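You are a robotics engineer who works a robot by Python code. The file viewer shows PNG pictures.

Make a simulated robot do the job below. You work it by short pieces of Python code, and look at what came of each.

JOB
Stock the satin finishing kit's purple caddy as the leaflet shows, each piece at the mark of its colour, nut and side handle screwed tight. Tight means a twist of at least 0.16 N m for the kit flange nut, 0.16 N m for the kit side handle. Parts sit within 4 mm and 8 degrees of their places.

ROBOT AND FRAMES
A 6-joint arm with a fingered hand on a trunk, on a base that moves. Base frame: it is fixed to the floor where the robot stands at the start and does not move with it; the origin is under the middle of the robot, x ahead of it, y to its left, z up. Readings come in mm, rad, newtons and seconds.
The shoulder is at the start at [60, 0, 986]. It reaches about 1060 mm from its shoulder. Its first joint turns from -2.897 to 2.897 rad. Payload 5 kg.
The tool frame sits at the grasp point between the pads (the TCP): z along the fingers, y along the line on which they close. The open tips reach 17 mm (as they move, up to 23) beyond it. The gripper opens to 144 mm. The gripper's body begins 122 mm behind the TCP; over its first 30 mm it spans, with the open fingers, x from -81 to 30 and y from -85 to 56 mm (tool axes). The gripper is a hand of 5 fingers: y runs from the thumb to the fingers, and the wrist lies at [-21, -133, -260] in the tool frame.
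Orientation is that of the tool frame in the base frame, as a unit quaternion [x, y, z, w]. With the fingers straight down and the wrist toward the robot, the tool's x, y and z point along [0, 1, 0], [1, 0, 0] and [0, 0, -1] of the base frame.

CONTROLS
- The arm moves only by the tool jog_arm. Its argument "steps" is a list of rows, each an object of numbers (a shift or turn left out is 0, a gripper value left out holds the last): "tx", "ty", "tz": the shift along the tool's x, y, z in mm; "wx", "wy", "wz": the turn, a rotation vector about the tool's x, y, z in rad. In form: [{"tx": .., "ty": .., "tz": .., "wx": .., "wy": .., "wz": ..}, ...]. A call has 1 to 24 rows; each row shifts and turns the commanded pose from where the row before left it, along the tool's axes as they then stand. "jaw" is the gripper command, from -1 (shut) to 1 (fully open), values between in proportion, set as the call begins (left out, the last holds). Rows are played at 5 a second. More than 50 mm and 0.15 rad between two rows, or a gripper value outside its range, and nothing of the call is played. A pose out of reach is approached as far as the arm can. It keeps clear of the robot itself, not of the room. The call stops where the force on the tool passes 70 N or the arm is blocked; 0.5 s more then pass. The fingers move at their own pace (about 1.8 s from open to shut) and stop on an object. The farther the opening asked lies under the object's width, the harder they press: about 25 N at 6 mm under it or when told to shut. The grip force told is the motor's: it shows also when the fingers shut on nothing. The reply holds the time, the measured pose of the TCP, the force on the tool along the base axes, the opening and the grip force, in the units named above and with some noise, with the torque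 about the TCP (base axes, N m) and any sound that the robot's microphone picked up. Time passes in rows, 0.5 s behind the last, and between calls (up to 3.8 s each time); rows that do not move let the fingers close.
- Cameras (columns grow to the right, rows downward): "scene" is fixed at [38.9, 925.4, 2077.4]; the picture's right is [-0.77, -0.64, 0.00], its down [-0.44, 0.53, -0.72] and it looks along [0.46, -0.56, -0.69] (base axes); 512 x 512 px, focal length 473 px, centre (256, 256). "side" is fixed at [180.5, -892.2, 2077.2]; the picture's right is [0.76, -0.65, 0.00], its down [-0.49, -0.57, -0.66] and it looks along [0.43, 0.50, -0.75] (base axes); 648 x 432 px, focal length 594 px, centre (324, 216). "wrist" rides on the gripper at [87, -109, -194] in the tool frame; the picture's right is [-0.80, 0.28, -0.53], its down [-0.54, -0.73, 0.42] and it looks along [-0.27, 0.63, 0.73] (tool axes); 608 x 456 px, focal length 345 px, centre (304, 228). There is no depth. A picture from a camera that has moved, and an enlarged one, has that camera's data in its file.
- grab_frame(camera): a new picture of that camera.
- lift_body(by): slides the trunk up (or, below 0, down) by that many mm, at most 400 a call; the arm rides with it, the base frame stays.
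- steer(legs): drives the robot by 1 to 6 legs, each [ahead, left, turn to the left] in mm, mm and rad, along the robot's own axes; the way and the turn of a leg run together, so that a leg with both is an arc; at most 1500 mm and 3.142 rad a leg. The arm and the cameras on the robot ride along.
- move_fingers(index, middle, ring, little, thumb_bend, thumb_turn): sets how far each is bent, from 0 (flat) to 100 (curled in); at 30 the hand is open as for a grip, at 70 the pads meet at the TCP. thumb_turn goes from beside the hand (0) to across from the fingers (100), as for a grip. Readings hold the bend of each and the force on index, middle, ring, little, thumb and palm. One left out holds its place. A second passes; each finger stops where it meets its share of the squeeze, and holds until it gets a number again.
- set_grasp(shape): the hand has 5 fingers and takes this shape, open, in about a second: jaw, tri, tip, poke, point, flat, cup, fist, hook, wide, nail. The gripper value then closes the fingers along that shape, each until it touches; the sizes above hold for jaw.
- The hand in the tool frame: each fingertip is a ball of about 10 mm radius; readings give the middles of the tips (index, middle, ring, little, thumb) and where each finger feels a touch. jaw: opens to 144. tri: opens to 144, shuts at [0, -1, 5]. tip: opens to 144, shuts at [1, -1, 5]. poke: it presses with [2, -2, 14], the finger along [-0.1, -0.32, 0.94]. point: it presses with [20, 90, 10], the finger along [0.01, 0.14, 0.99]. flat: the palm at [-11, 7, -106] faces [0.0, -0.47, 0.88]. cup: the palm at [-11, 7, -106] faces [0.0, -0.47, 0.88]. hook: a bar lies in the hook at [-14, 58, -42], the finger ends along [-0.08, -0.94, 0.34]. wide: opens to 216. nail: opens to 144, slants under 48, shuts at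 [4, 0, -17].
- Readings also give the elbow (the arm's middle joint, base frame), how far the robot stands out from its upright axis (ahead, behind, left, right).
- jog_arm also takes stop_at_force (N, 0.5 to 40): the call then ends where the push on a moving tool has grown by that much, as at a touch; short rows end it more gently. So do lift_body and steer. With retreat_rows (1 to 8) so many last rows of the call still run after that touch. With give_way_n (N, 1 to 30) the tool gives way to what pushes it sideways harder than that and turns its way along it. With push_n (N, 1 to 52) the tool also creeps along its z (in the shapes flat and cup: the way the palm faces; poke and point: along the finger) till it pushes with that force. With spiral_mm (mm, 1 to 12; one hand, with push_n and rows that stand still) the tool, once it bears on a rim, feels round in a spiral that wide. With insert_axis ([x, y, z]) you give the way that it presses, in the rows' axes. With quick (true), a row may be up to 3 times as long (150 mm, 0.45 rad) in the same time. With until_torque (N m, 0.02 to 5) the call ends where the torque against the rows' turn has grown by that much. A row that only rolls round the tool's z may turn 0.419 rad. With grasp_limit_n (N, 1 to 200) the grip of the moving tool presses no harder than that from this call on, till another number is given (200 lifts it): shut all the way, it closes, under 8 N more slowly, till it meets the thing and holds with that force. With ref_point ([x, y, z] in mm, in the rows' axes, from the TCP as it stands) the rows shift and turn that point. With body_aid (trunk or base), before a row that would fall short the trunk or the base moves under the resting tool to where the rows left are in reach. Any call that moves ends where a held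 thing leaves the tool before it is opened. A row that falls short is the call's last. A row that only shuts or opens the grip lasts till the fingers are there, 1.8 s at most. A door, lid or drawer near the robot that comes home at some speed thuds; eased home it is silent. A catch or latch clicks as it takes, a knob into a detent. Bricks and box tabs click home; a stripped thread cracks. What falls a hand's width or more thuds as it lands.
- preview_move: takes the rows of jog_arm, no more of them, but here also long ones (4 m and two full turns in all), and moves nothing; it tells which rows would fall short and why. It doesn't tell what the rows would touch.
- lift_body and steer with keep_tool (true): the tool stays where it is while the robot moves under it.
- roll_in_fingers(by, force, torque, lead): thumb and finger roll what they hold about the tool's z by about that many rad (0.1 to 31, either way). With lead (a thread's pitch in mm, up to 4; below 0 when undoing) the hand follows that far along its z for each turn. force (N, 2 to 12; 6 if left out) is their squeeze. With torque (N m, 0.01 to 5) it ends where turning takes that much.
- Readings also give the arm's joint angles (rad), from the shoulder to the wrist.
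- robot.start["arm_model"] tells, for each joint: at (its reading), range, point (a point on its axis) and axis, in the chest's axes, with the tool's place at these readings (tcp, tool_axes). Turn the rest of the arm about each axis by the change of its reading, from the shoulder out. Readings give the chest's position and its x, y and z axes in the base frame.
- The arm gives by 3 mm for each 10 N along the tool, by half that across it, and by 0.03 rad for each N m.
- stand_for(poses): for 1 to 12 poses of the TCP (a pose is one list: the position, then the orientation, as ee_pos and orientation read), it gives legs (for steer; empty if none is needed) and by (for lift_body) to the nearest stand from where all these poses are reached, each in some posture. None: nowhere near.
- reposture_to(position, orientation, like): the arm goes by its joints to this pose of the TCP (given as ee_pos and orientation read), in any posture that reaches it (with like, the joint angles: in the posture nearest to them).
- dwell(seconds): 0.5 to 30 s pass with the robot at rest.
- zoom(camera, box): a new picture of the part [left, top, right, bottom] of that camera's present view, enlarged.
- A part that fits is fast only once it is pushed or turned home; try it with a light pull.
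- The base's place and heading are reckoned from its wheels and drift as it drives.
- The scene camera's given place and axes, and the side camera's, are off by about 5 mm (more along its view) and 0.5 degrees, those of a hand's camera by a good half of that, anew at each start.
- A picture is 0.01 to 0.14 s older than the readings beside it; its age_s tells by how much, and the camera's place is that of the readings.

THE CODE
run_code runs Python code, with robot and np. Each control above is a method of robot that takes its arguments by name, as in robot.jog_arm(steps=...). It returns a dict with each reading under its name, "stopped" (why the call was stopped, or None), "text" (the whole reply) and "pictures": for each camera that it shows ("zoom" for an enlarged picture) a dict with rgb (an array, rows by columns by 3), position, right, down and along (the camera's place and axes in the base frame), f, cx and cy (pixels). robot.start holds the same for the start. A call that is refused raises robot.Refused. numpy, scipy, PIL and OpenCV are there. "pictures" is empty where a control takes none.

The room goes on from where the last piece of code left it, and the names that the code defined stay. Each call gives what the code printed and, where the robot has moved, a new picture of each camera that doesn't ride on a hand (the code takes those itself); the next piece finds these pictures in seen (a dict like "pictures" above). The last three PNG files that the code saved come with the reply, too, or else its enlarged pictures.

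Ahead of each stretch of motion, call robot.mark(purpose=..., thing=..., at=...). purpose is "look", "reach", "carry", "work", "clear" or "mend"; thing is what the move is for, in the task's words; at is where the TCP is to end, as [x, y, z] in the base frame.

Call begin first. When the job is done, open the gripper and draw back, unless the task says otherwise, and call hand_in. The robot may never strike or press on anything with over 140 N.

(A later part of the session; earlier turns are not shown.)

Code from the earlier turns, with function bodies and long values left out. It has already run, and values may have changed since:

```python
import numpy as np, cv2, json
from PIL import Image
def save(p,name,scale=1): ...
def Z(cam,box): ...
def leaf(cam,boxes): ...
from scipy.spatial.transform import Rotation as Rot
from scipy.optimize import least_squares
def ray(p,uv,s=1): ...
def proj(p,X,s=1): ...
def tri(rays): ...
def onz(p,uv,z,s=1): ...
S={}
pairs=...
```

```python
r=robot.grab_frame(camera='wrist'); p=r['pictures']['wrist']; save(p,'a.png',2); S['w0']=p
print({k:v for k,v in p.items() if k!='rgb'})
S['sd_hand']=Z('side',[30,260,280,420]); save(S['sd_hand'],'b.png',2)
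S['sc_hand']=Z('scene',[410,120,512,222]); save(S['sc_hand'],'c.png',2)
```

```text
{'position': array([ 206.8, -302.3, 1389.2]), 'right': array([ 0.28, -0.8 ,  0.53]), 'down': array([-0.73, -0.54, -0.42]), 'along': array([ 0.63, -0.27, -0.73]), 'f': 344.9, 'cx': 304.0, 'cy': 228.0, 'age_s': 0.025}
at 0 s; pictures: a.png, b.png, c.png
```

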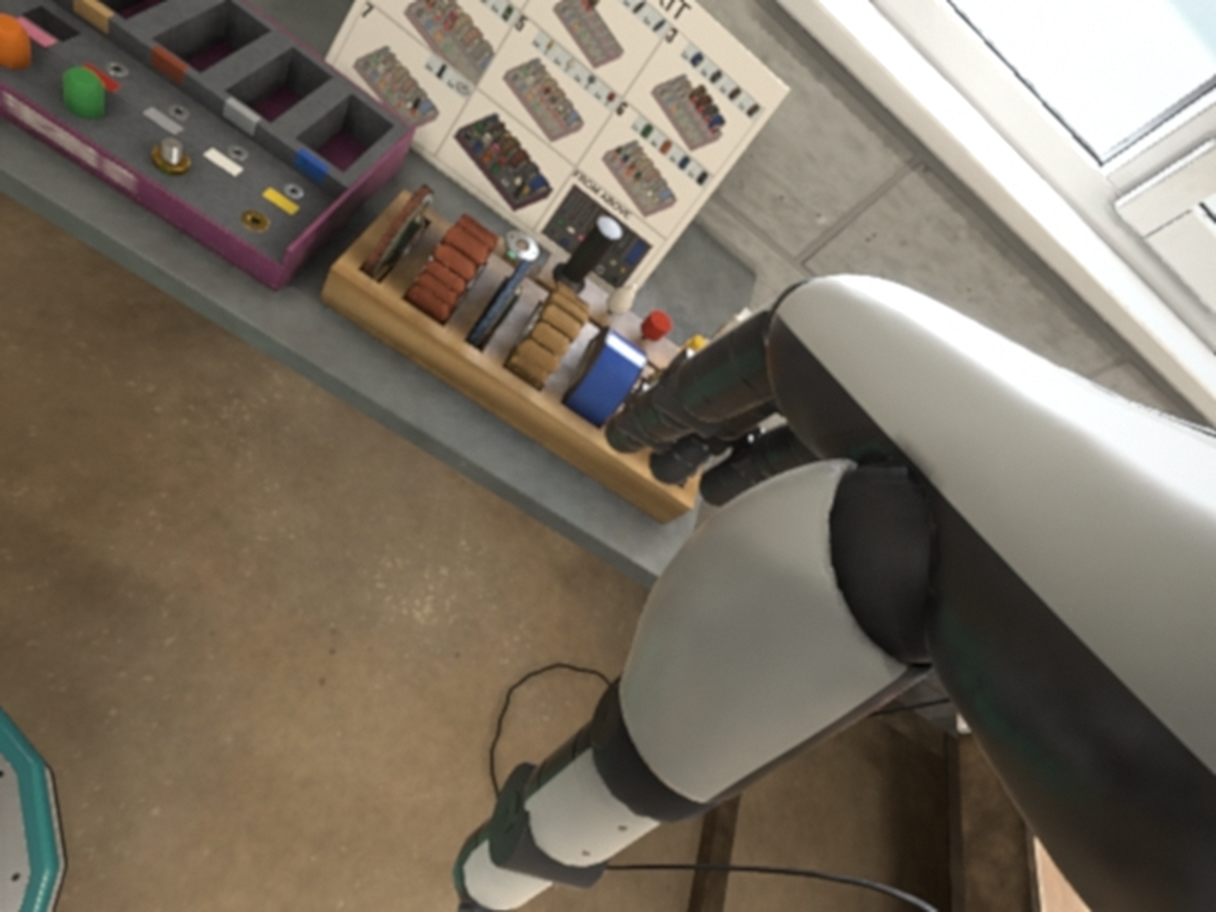

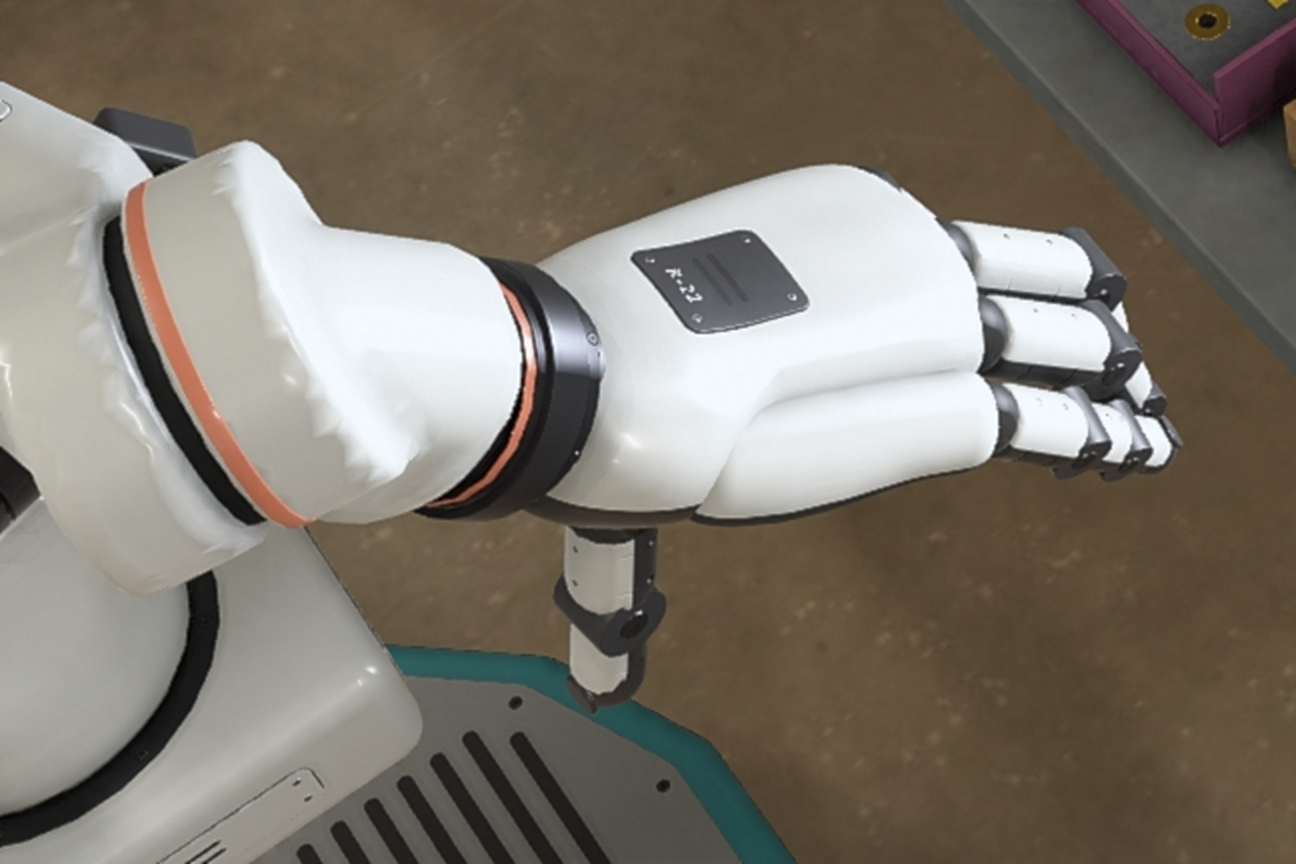

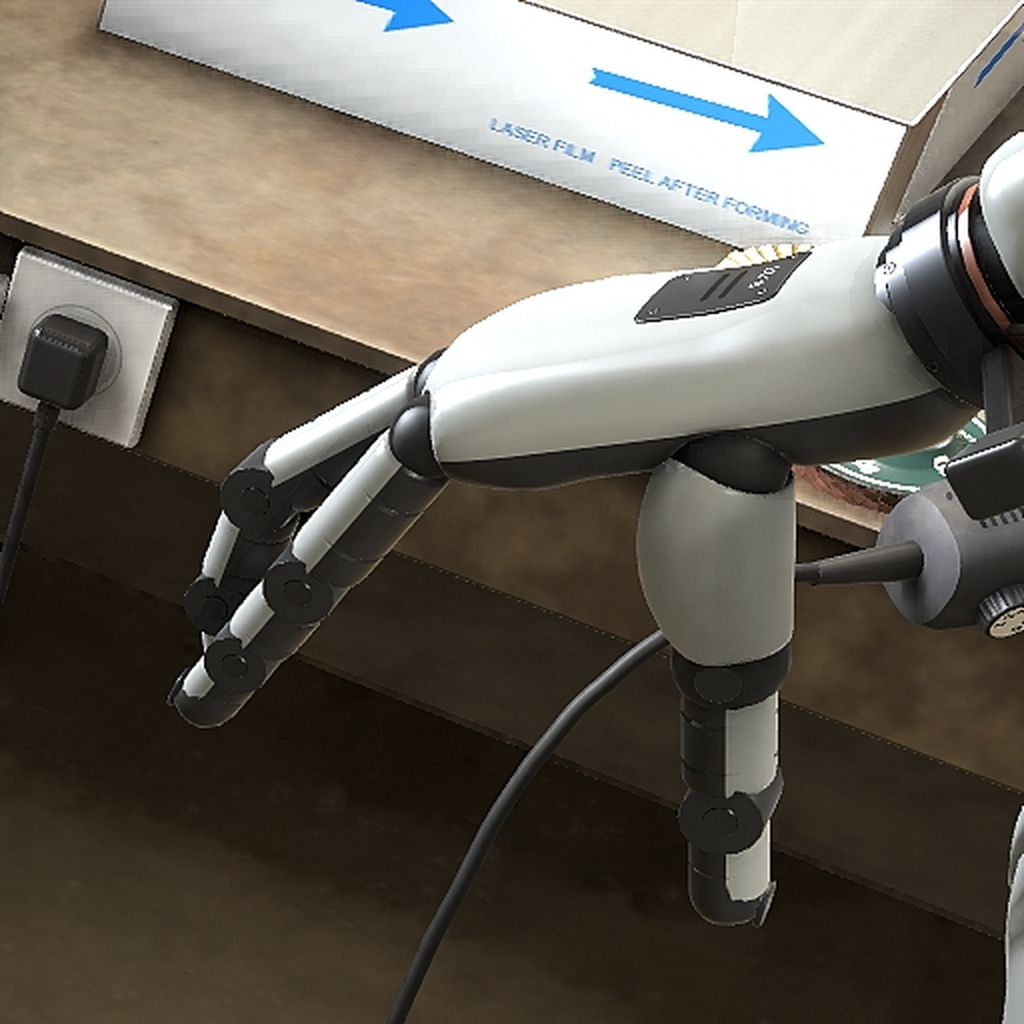

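```python
from PIL import ImageDraw
def RT(r):
    return Rot.from_quat(r['orientation']).as_matrix(), np.array(r['ee_pos'],float)
def tips(r):
    R,t=RT(r); return np.array(r['fingertips'])@R.T+t
def draw(p,pts,name,s=2,rad=None,lines=()):
    im=Image.fromarray(p['rgb']).resize((p['rgb'].shape[1]*s,p['rgb'].shape[0]*s),Image.LANCZOS); d=ImageDraw.Draw(im)
    for X in pts:
        u,v=proj(p,X,s)
        d.line([u-4,v,u+4,v],fill=(255,0,255));d.line([u,v-4,u,v+4],fill=(255,0,255))
        if rad:
            rr=rad*p['f']*s/((np.array(X)-p['position'])@p['along']); d.ellipse([u-rr,v-rr,u+rr,v+rr],outline=(0,255,0))
    for L in lines:
        q=proj(p,np.array(L),s); d.line([tuple(x) for x in q],fill=(0,255,255))
    im.save(name)
T0=tips(robot.start); print(T0)
draw(S['sc_hand'],T0,'a.png',2,10); draw(S['sd_hand'],T0,'b.png',2,10)
P={k:tri([ray(S[a],ua,2),ray(S[b],ub,2)])[0] for k,(a,ua,b,ub) in pairs.items()}
S['w0z']=Z('wrist',[0,0,240,180]); draw(S['w0z'],list(P.values()),'c.png',2)
print(S['w0z']['position'],S['w0z']['right'].tolist())
```

```text
[[ 397.1 -380.7 1191.6]
 [ 397.4 -405.5 1190.1]
 [ 398.5 -428.4 1196.2]
 [ 395.8 -450.3 1222.1]
 [ 233.4 -389.8 1193.9]]
[ 206.8 -302.3 1389.2] [0.2829, -0.7974, 0.5329]
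at 0 s; pictures: a.png, b.png, c.png
```

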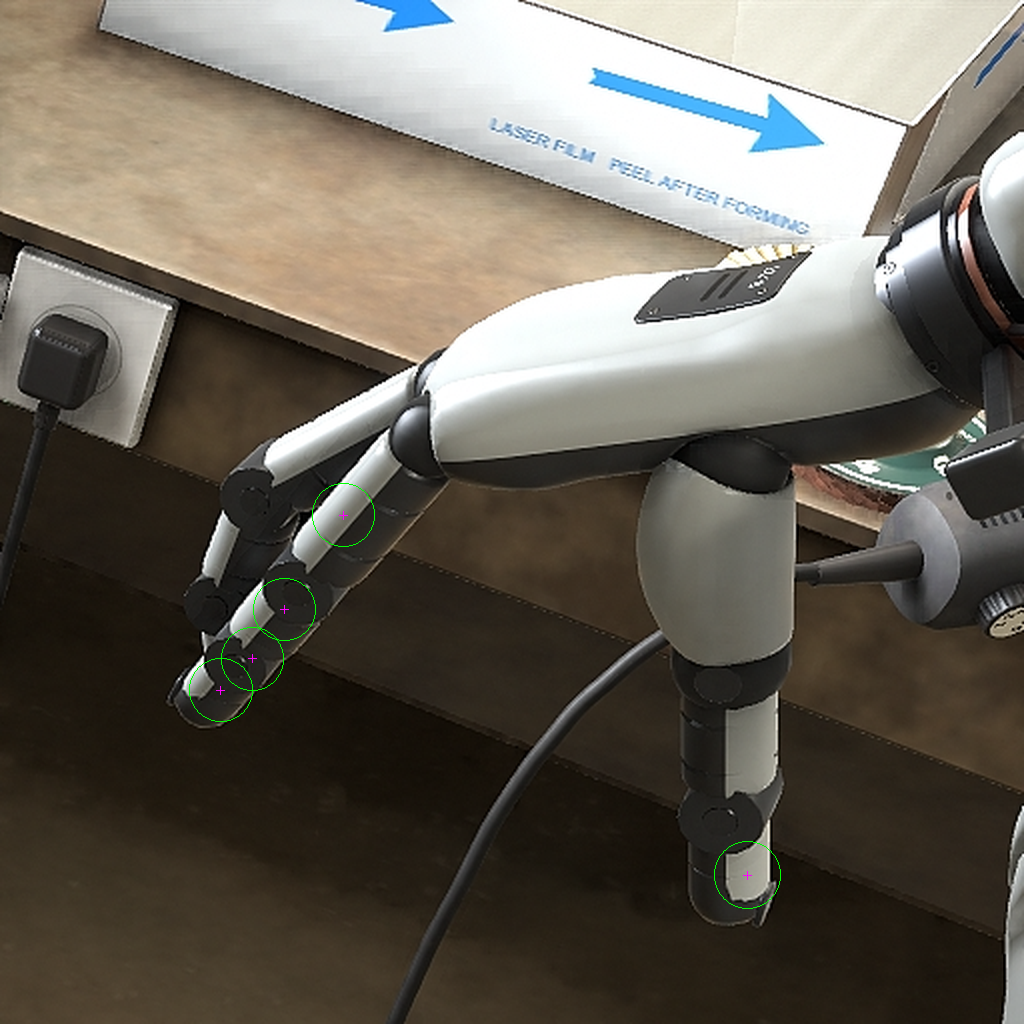

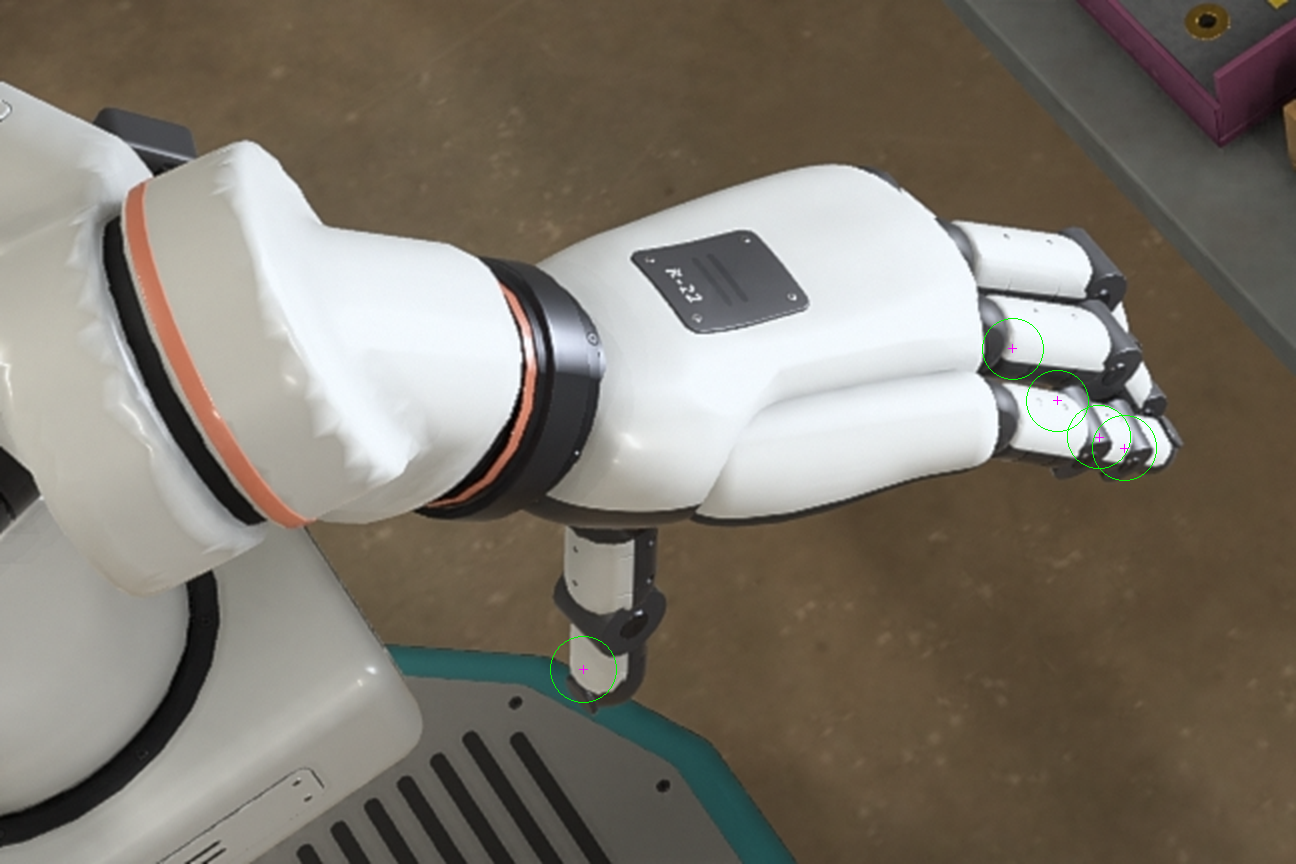

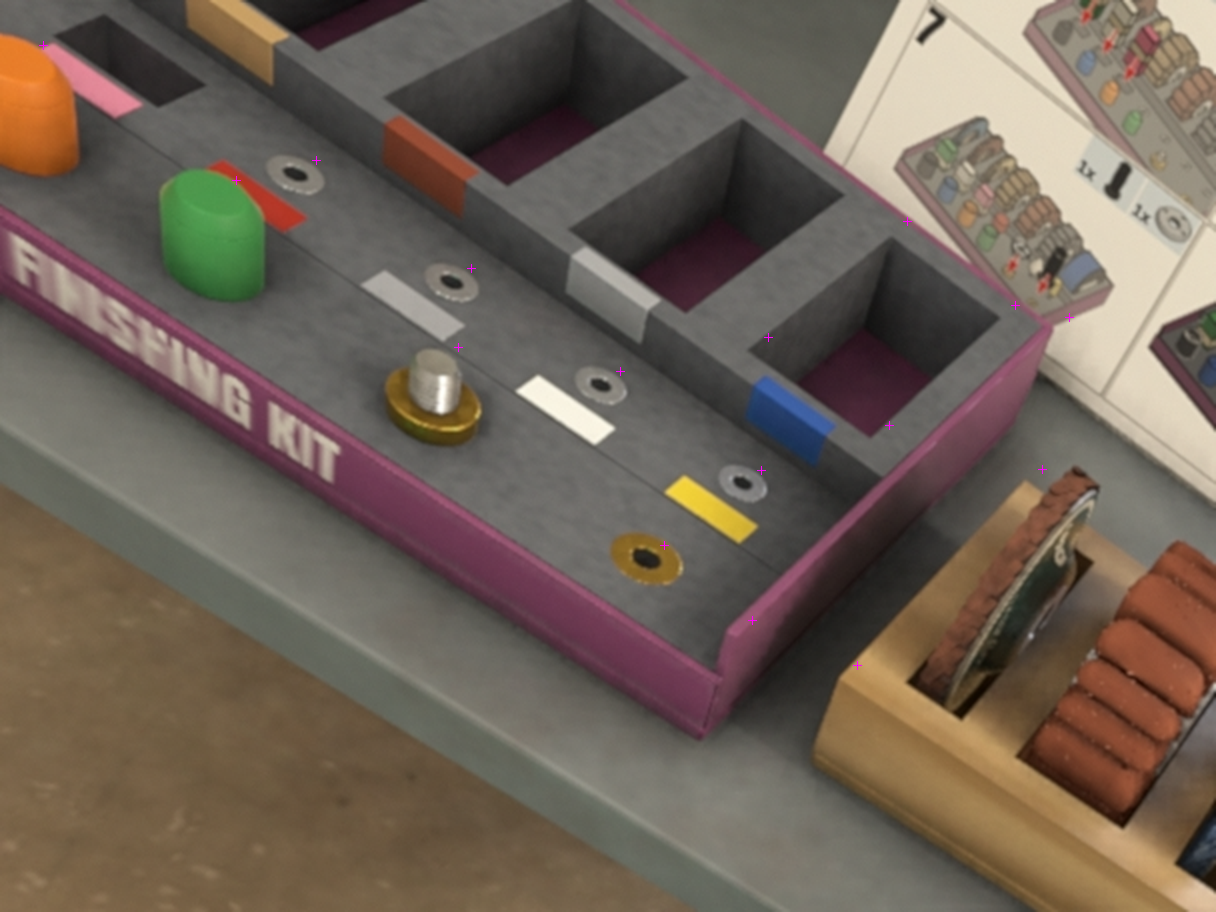

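```python
import time, pickle
DIM={'scene':(512,512),'side':(648,432),'wrist':(608,456)}
def ZC(cam,uv,k=6):
    W,H=DIM[cam]; w,h=W/k,H/k
    l=min(max(uv[0]-w/2,0),W-w); t=min(max(uv[1]-h/2,0),H-h)
    p=Z(cam,[l,t,l+w,t+h]); p['cam']=cam; return p
def mosaic(cam,box,k=6):
    W,H=DIM[cam]; w,h=W/k,H/k
    f0={'scene':S['sc'],'side':S['sd'],'wrist':S['w0']}[cam]
    out=None
    nx=int(np.ceil((box[2]-box[0])/(w-4))); ny=int(np.ceil((box[3]-box[1])/(h-4)))
    OW,OH=int((box[2]-box[0])*k),int((box[3]-box[1])*k)
    out=np.zeros((OH,OW,3),np.uint8); F=f0['f']*k; CX=(f0['cx']-box[0])*k; CY=(f0['cy']-box[1])*k
    for i in range(nx):
        for j in range(ny):
            p=ZC(cam,(box[0]+w/2+i*(w-4)-1,box[1]+h/2+j*(h-4)-1),k)
            a=F/p['f']
            M=np.array([[a,0,CX-a*p['cx']+0.5*a-0.5],[0,a,CY-a*p['cy']+0.5*a-0.5]])
            im=cv2.warpAffine(p['rgb'],M,(OW,OH),flags=cv2.INTER_CUBIC)
            m=cv2.warpAffine(np.full((H,W),255,np.uint8),M,(OW,OH))==255
            m=cv2.erode(m.astype(np.uint8),np.ones((5,5)))>0
            out[m]=im[m]
    q=dict(p); q.update(rgb=out,f=F,cx=CX,cy=CY); return q
t0=time.time()
S['SC']=mosaic('scene',[20,120,400,460]); S['SD']=mosaic('side',[120,10,520,410]); print(time.time()-t0,S['SC']['rgb'].shape,S['SD']['rgb'].shape)
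S['W0']=mosaic('wrist',[0,0,400,270],4)
am=robot.start['arm_model']
AX=[np.array(a) for a in am['axis']];PT=[np.array(a) for a in am['point']];Q0=np.array(am['at']);RG=np.array(am['range'])
R0=np.array(am['tool_axes']).T; TCP0=np.array(am['tcp'])
def fk(q,full=False):
    R=np.eye(3);t=np.zeros(3);pts=[]
    for i in range(7):
        pts.append(R@PT[i]+t)
        if i==2: continue
        Ri=Rot.from_rotvec(AX[i]/np.linalg.norm(AX[i])*(q[i]-Q0[i])).as_matrix()
        t=t+R@(PT[i]-Ri@PT[i]); R=R@Ri
    return (R@R0,R@TCP0+t,np.array(pts)) if full else (R@R0,R@TCP0+t)
IDX=[0,1,3,4,5,6]
def ik(R,t,q0,chest=(0,0,987),yaw=0):
    Rc=Rot.from_euler('z',yaw).as_matrix(); Rl=Rc.T@R; tl=Rc.T@(np.array(t)-np.array(chest))
    def f(x):
        q=np.zeros(7);q[IDX]=x;Rq,tq=fk(q)
        return np.r_[tq-tl,300*Rot.from_matrix(Rq@Rl.T).as_rotvec()]
    s=least_squares(f,np.clip(np.array(q0)[IDX],RG[IDX,0]+1e-4,RG[IDX,1]-1e-4),bounds=(RG[IDX,0],RG[IDX,1]),xtol=1e-6,ftol=1e-6)
    q=np.zeros(7);q[IDX]=s.x; return q,np.linalg.norm(s.fun)
def Rdown(yaw_deg,tilt_deg=0,roll_deg=0):
    # yaw: direction of tool y (thumb->fingers) in base; tilt about tool x; roll about tool y
    a=np.radians(yaw_deg); y=np.array([np.cos(a),np.sin(a),0]); z=np.array([0,0,-1.]); x=np.cross(y,z)
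    return np.c_[x,y,z]@Rot.from_euler('x',tilt_deg,degrees=True).as_matrix()@Rot.from_euler('y',roll_deg,degrees=True).as_matrix()
print(fk(Q0,True)[2]); 
q=np.array([0,0,0,0.035,0,0,0]); print(fk(q,True))
save(S['SC'],'a.png',0.6); save(S['SD'],'b.png',0.6)
```

```text
45.76903820037842 (2040, 2280, 3) (2400, 2400, 3)
[[  60.     0.5 -171.4]
 [  60.     0.6    0.2]
 [  59.4    2.4  106.3]
 [  69.3  -30.9  354.6]
 [ 103.8 -147.4  418. ]
 [ 181.4 -410.   471.1]
 [ 223.6 -410.   415.2]]
(array([[-0.  , -0.78,  0.63],
       [ 1.  ,  0.  ,  0.  ],
       [-0.  ,  0.63,  0.78]]), array([ 134.76,   22.34, 1051.47]), array([[  60.  ,    0.5 , -171.4 ],
       [  60.  ,    0.6 ,    0.2 ],
       [  60.  ,    0.58,  106.32],
       [  99.17,    0.74,  353.96],
       [  64.7 ,    0.85,  486.6 ],
       [  74.5 ,    0.93,  765.35],
       [  77.01,    1.01,  835.35]]))
at 0 s; pictures: a.png, b.png
```

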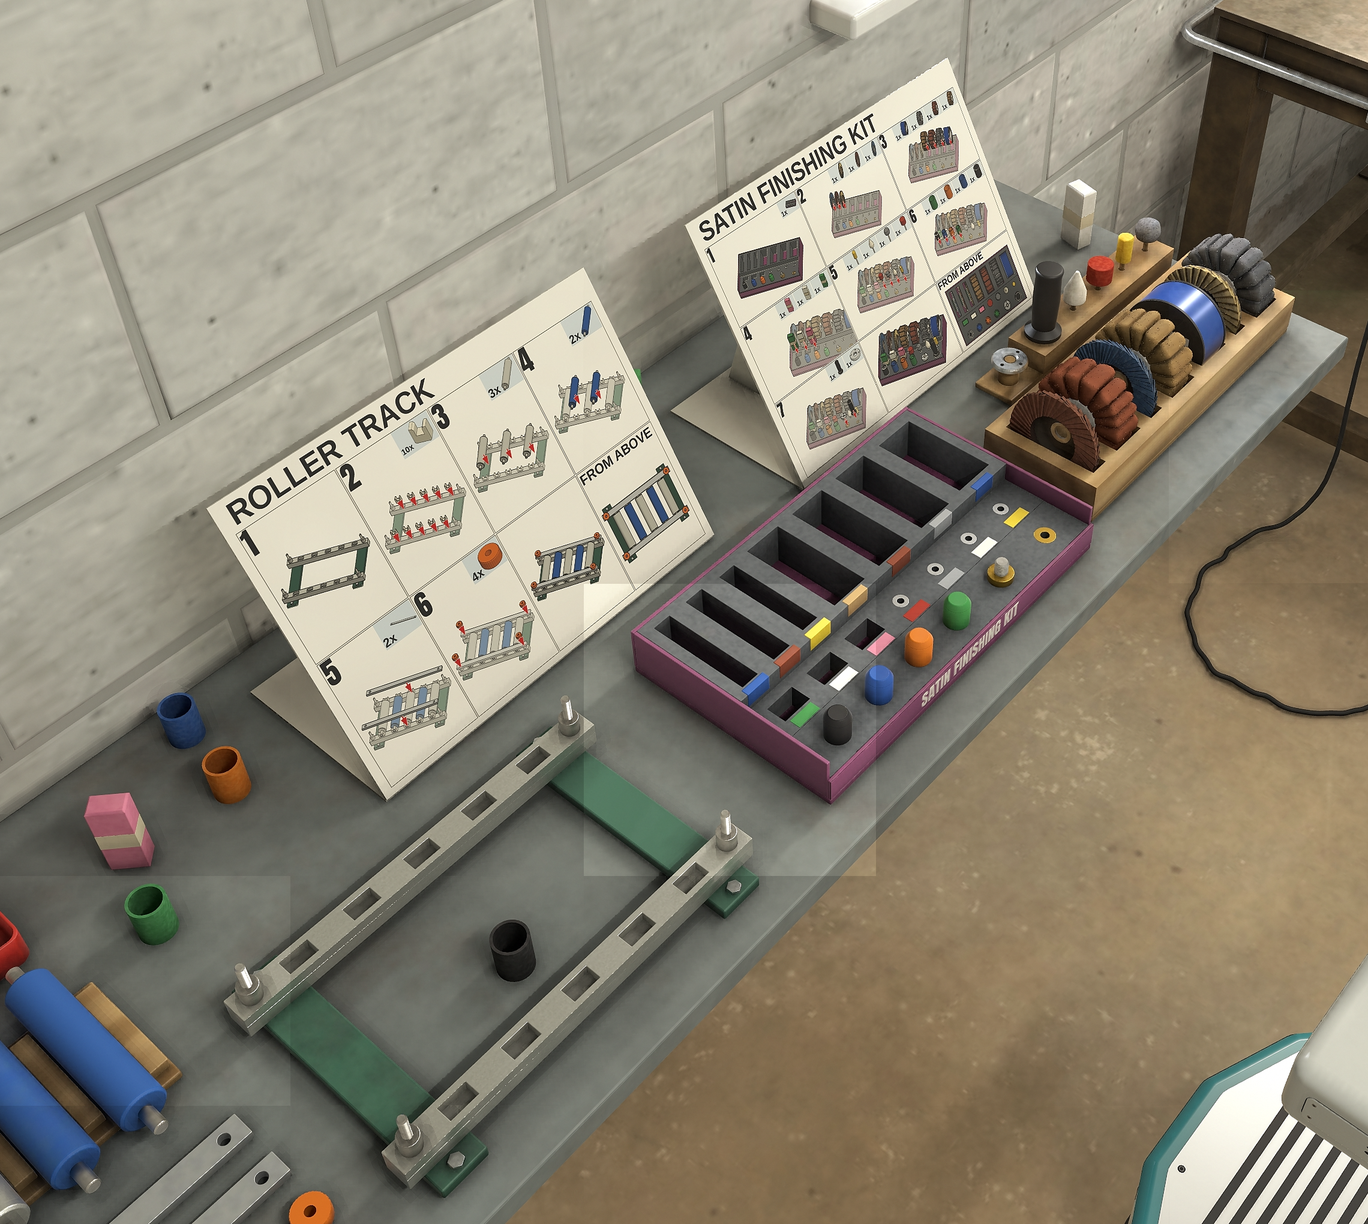

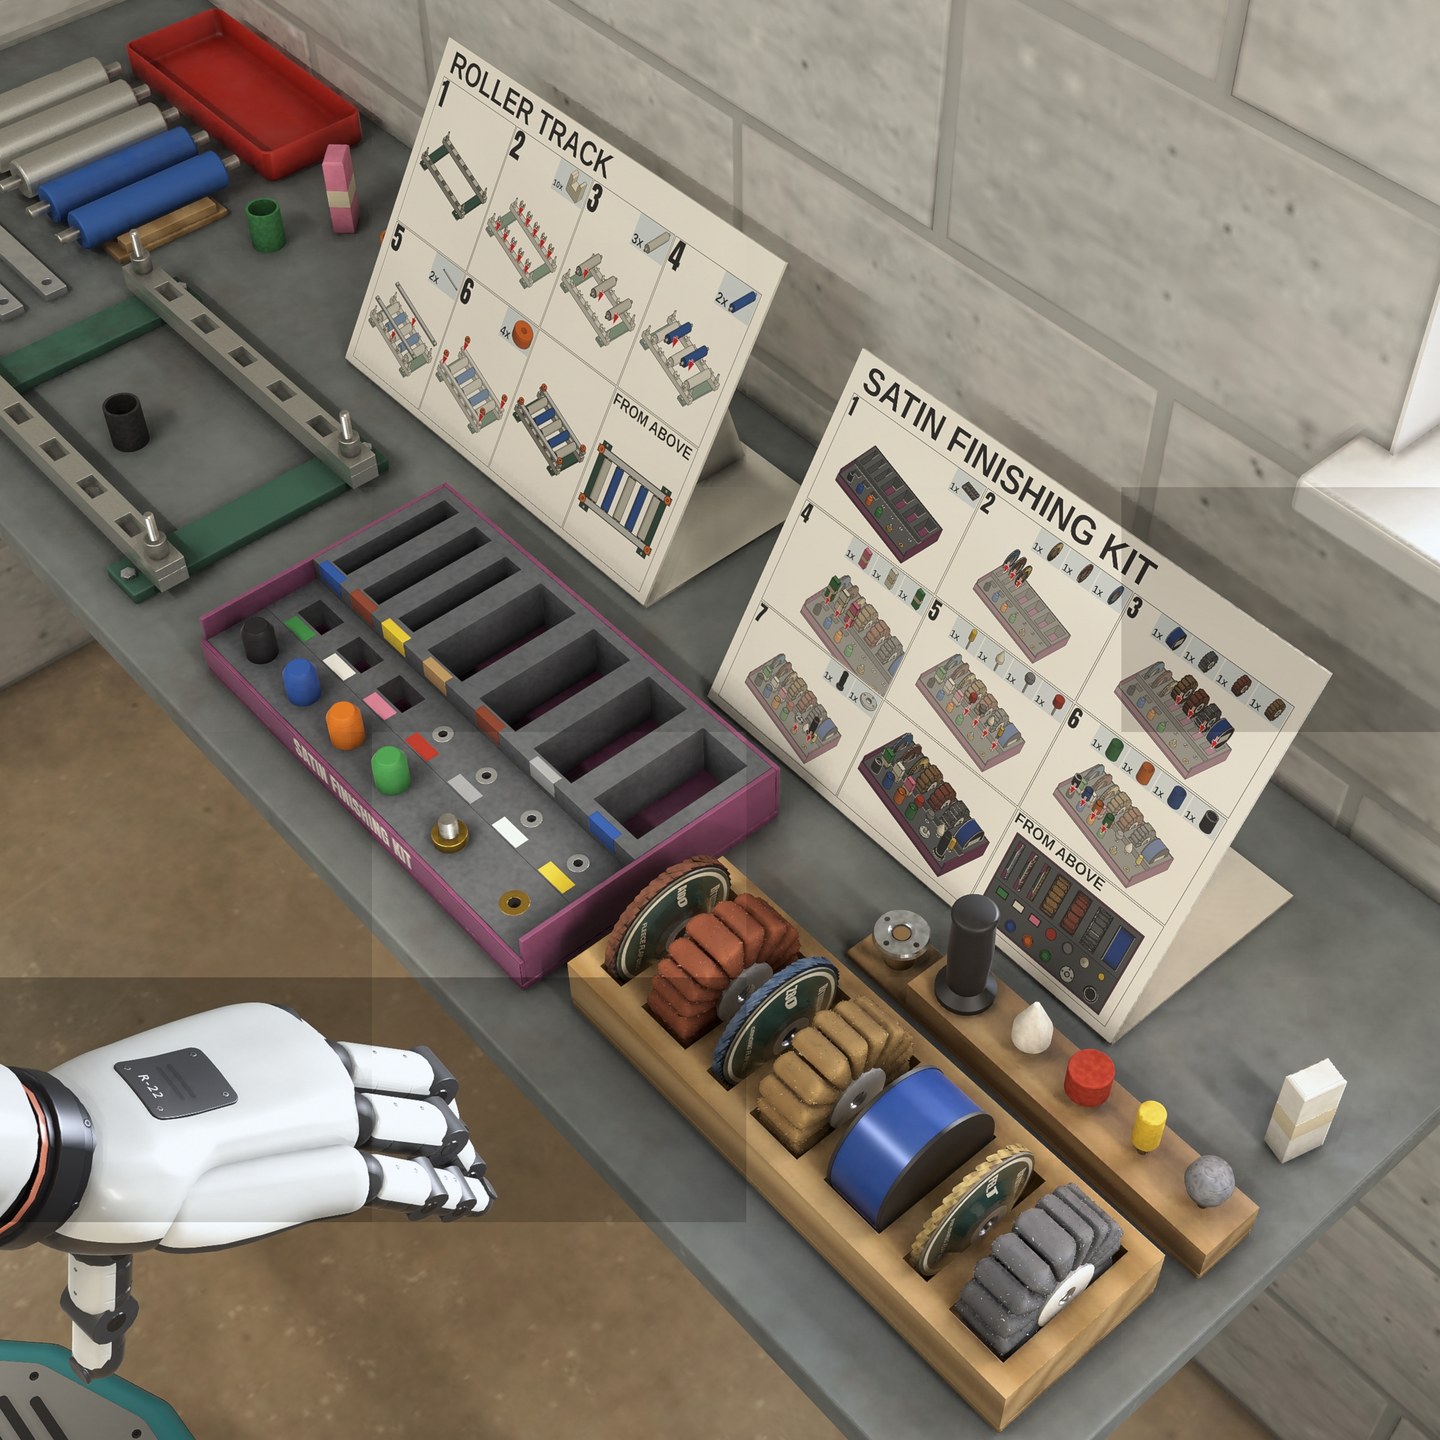

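```python
def ortho(p,xr,yr,z,res=3):
    # image: up = +x, left = +y
    xs=xr[1]-(np.arange(int((xr[1]-xr[0])*res))+0.5)/res; ys=yr[1]-(np.arange(int((yr[1]-yr[0])*res))+0.5)/res
    G=np.stack(np.broadcast_arrays(xs[:,None],ys[None,:],np.array(float(z))),-1)
    uv=proj(p,G)-0.5
    return cv2.remap(p['rgb'],uv[...,0].astype(np.float32),uv[...,1].astype(np.float32),cv2.INTER_CUBIC)
def grid(im,xr,yr,res,step=20,lab=('x','y')):
    im=Image.fromarray(im); d=ImageDraw.Draw(im,'RGBA')
    for x in np.arange(np.ceil(xr[0]/step)*step,xr[1],step):
        v=(xr[1]-x)*res; d.line([0,v,im.width,v],fill=(0,255,255,70)); d.text((2,v-10),str(int(x)),fill=(255,255,0))
    for y in np.arange(np.ceil(yr[0]/step)*step,yr[1],step):
        u=(yr[1]-y)*res; d.line([u,0,u,im.height],fill=(0,255,255,70)); d.text((u+2,2),str(int(y)),fill=(255,255,0))
    return np.array(im)
def og(p,xr,yr,z,res=3,step=20): return grid(ortho(p,xr,yr,z,res),xr,yr,res,step)
save(np.vstack([og(S[k],(620,870),(-170,270),902.5) for k in('SC','SD')]),'a.png')
save(np.vstack([og(S[k],(620,870),(-620,-170),894.5) for k in('SC','SD')]),'b.png')
save(np.vstack([og(S[k],(560,1220),(-700,800),850.5,1,50) for k in('SC','SD')]),'c.png')
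```

```text
at 0 s; pictures: a.png, b.png, c.png
```

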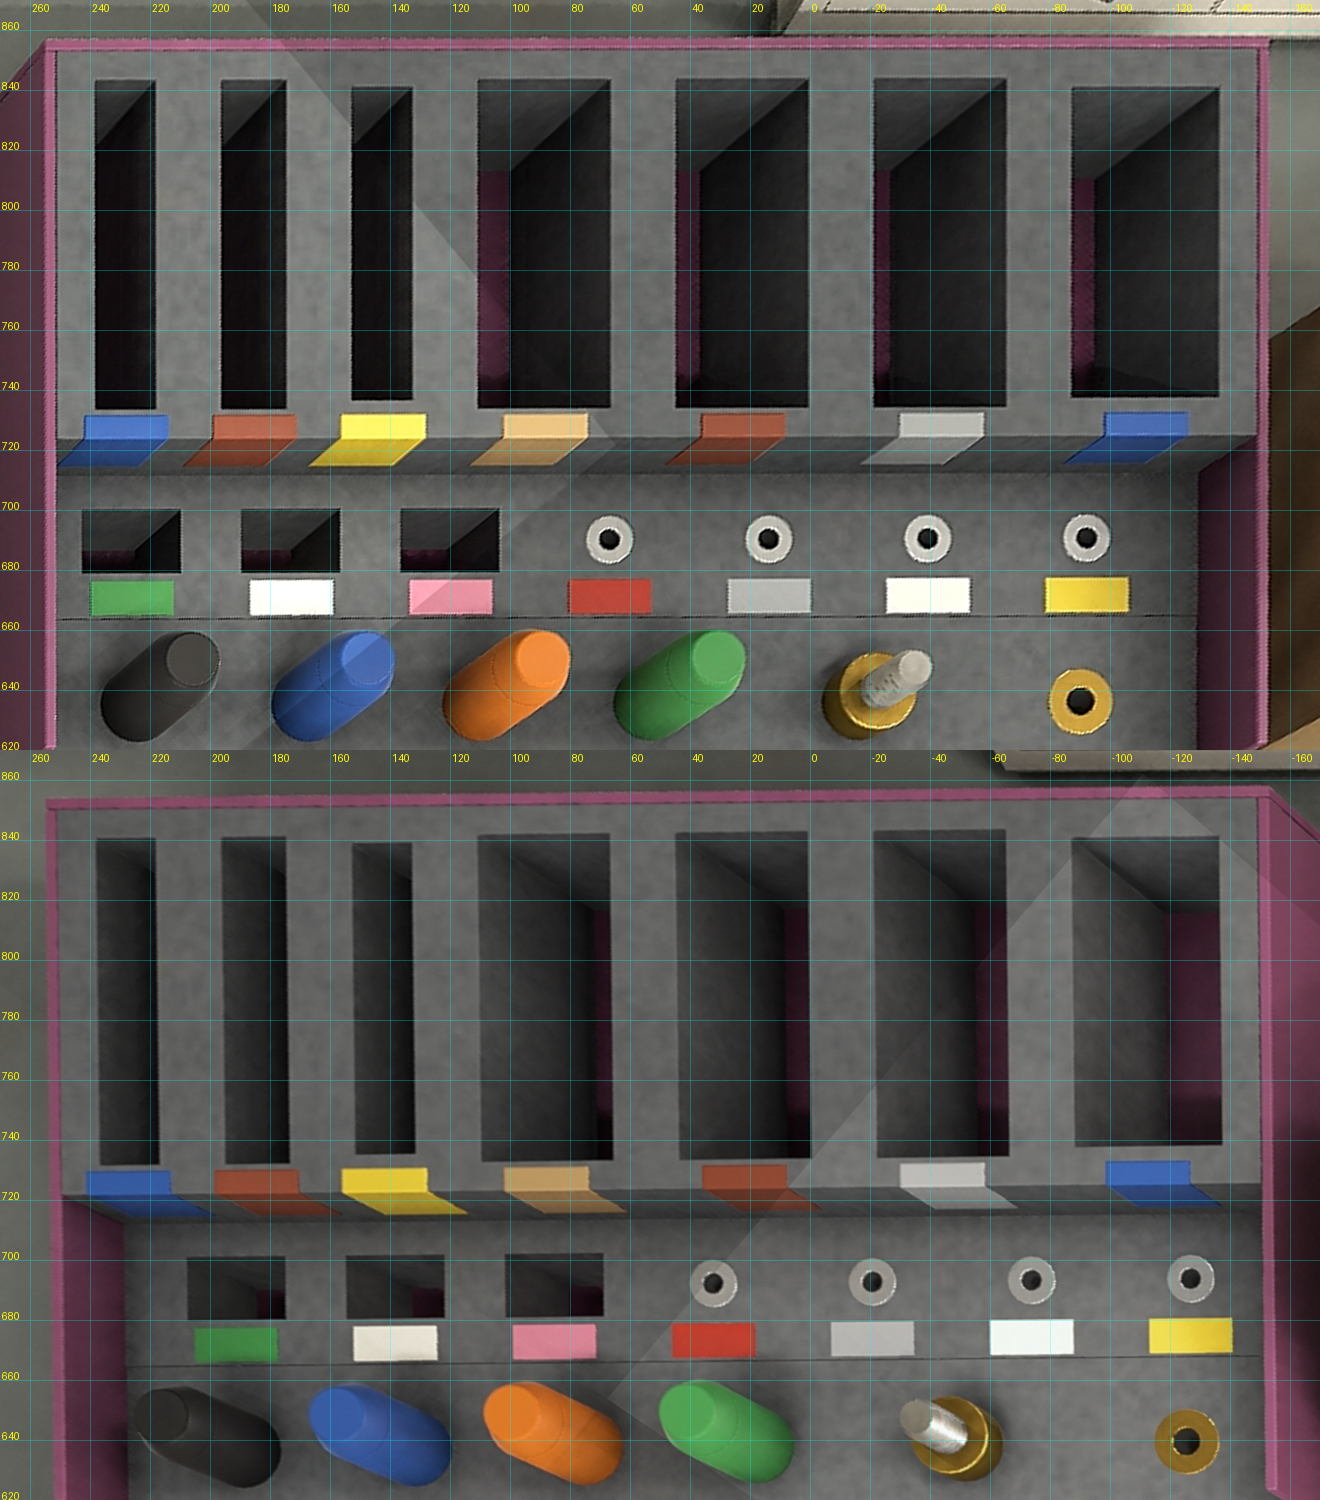

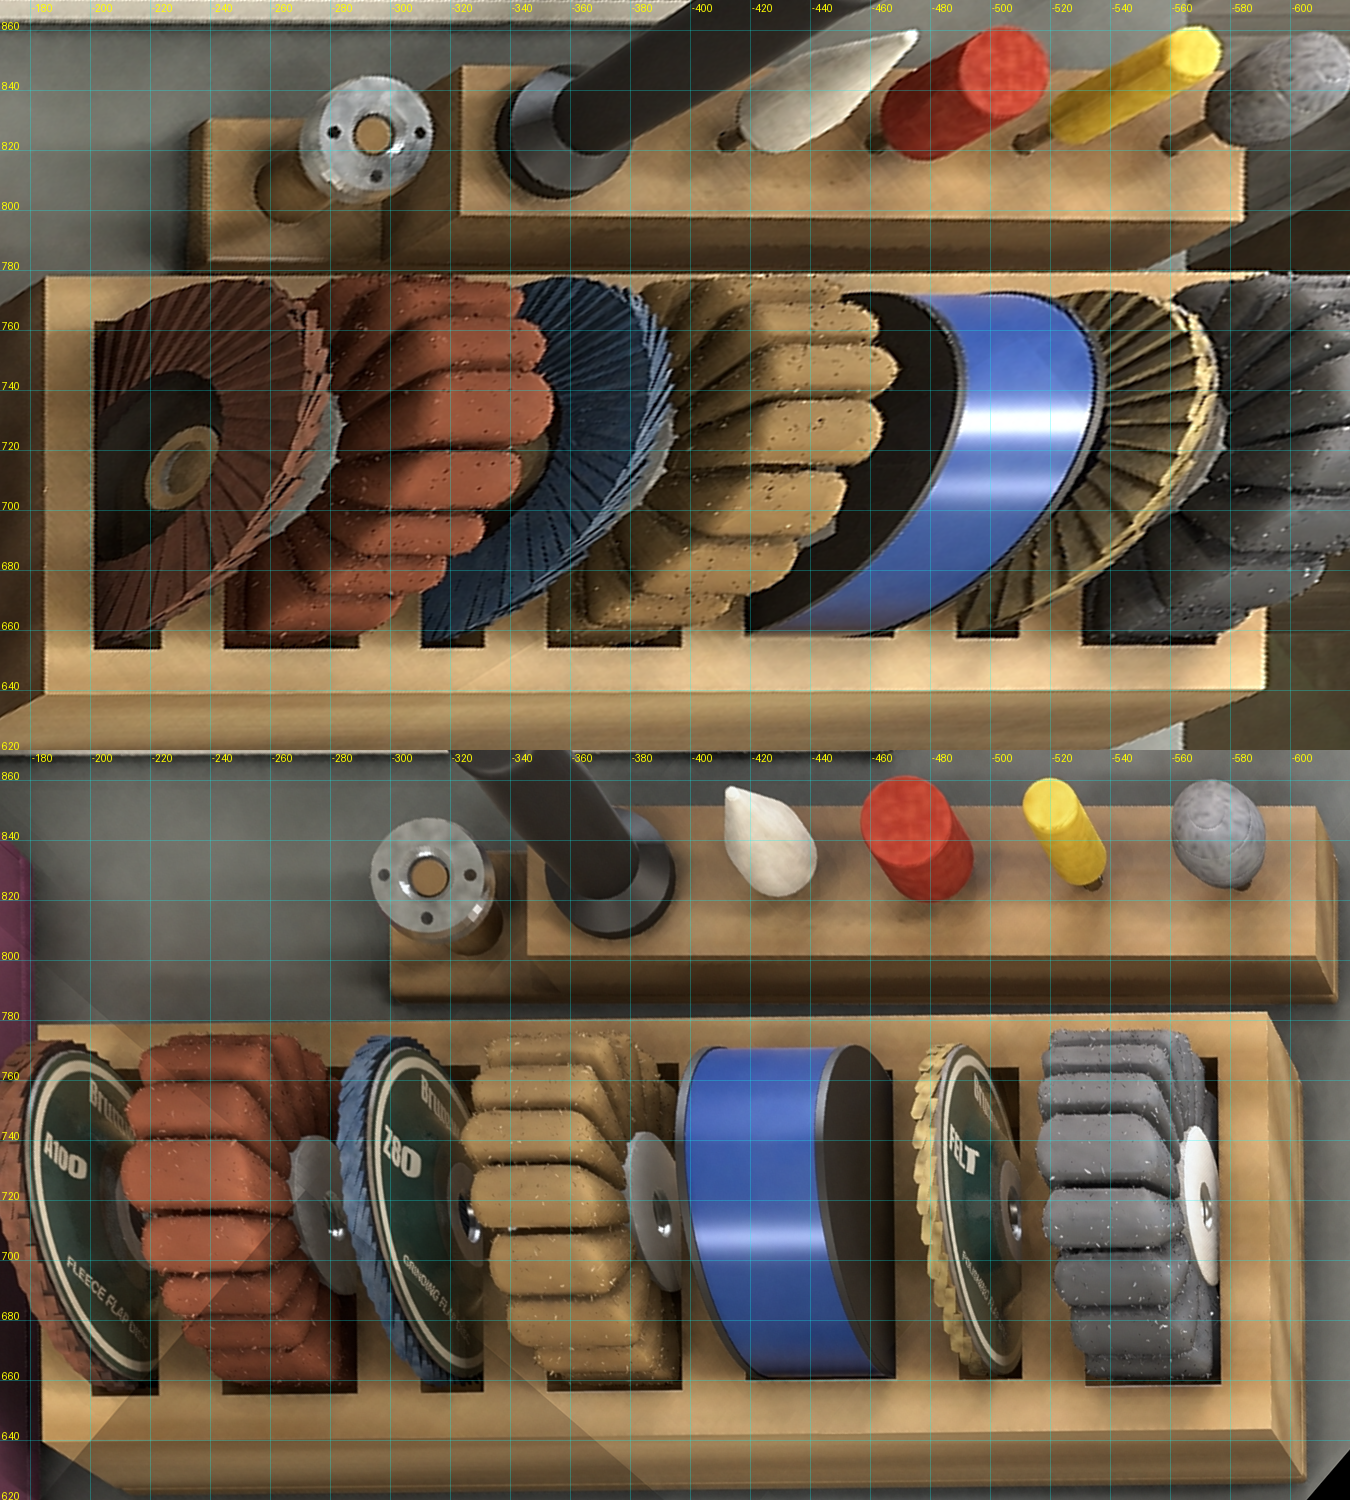

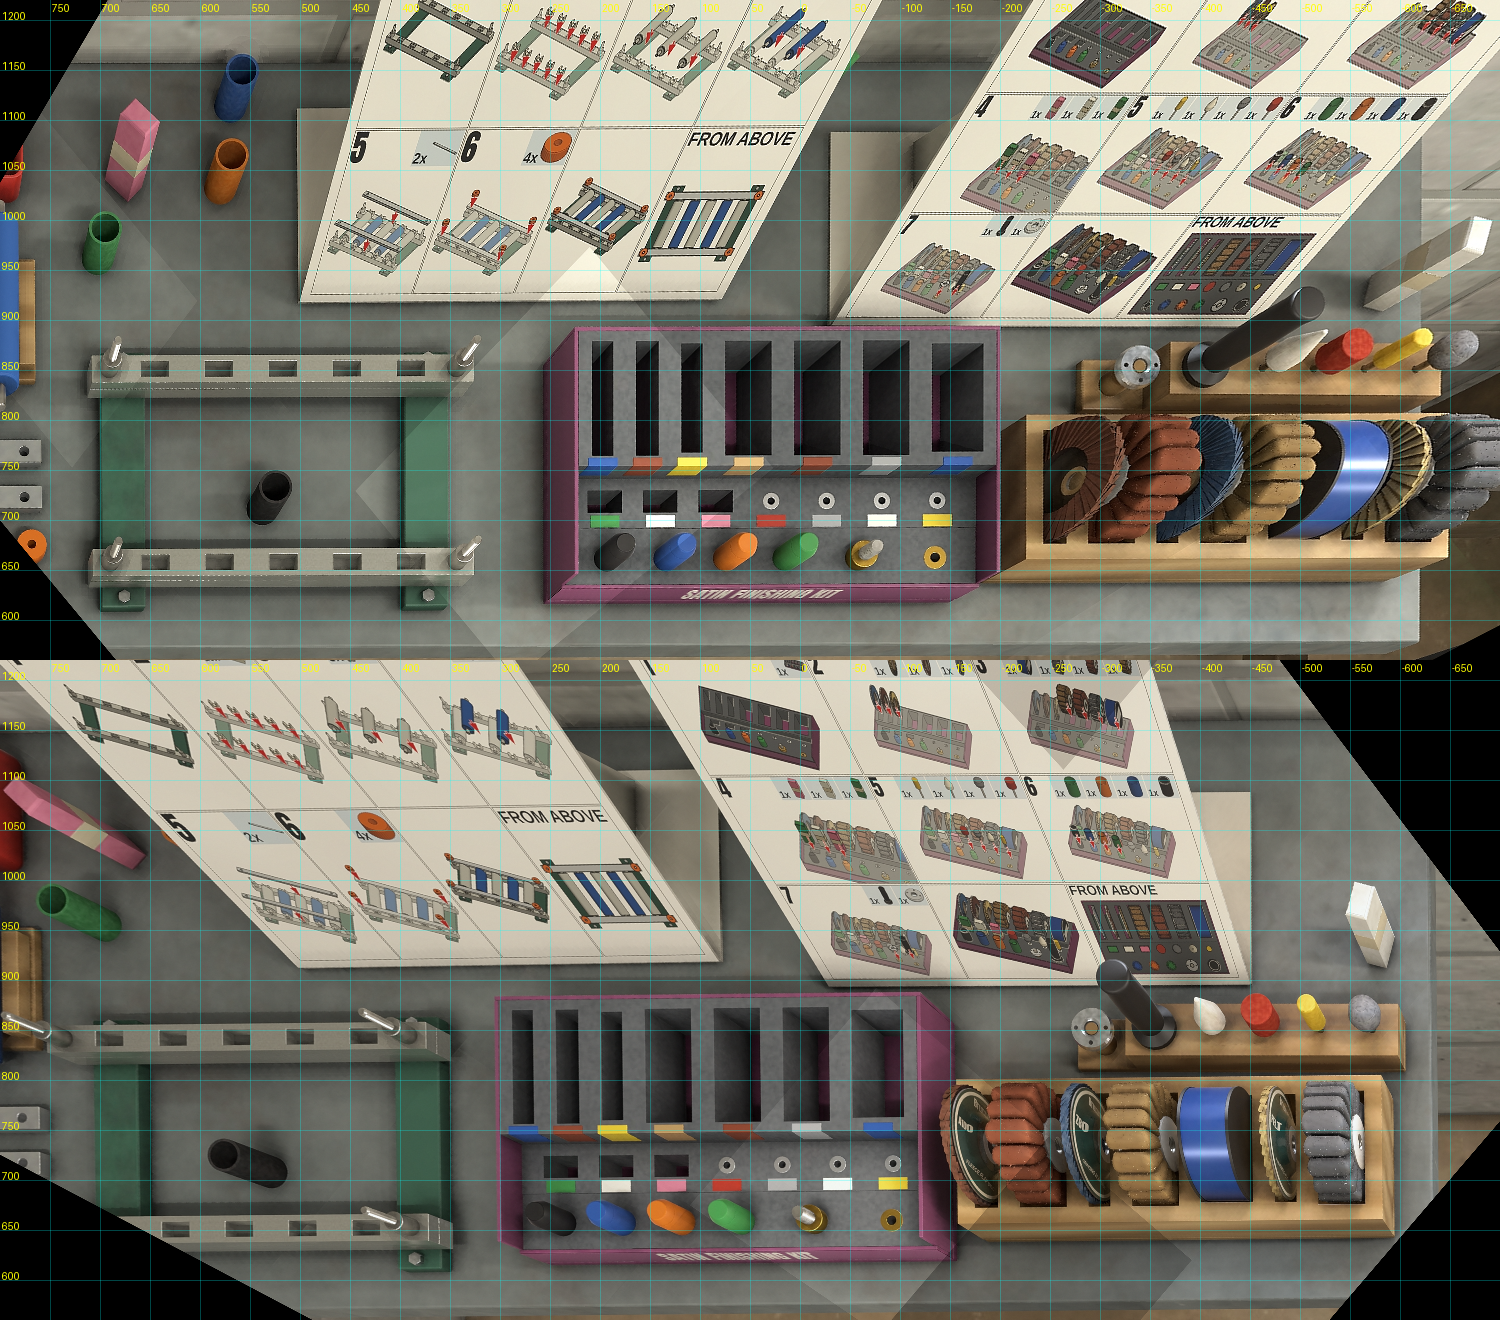

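```python
def T2(a,b,s=0.6):
    X,e=tri([ray(S['SC'],a,s),ray(S['SD'],b,s)]); return X,round(e[0],1)
for k,a,b in [('RT_TL',(207,508),(449,38)),('RT_TR',(584,268),(787,263)),('RT_BL',(387,799),(346,358)),('RT_BR',(714,536),(647,606)),
              ('SF_TL',(685,225),(863,349)),('SF_TR',(948,58),(1332,675)),('SF_BL',(803,487),(709,696)),('sill top',(852,17),(1297,480)),('sill bot',(853,38),(1294,503))]:
    print(k,*T2(a,b))
S['sc_body']=Z('scene',[320,320,512,512]); save(S['sc_body'],'a.png',2)
S['sd_body']=Z('side',[0,250,273,432]); save(S['sd_body'],'b.png',2)
```

```text
RT_TL [1061.58  501.51 1115.26] 3.1
RT_TR [1066.72   80.3  1114.98] 0.5
RT_BL [914.48 500.72 852.  ] 2.6
RT_BR [920.66  79.16 849.29] 0.1
SF_TL [1040.91  -30.84 1115.33] 1.0
SF_TR [1041.67 -451.81 1114.54] 1.1
SF_BL [894.87 -30.2  852.17] 1.1
sill top [1102.15 -359.75 1179.35] 1.5
sill bot [1103.2  -360.32 1156.5 ] 1.3
at 0 s; pictures: a.png, b.png
```

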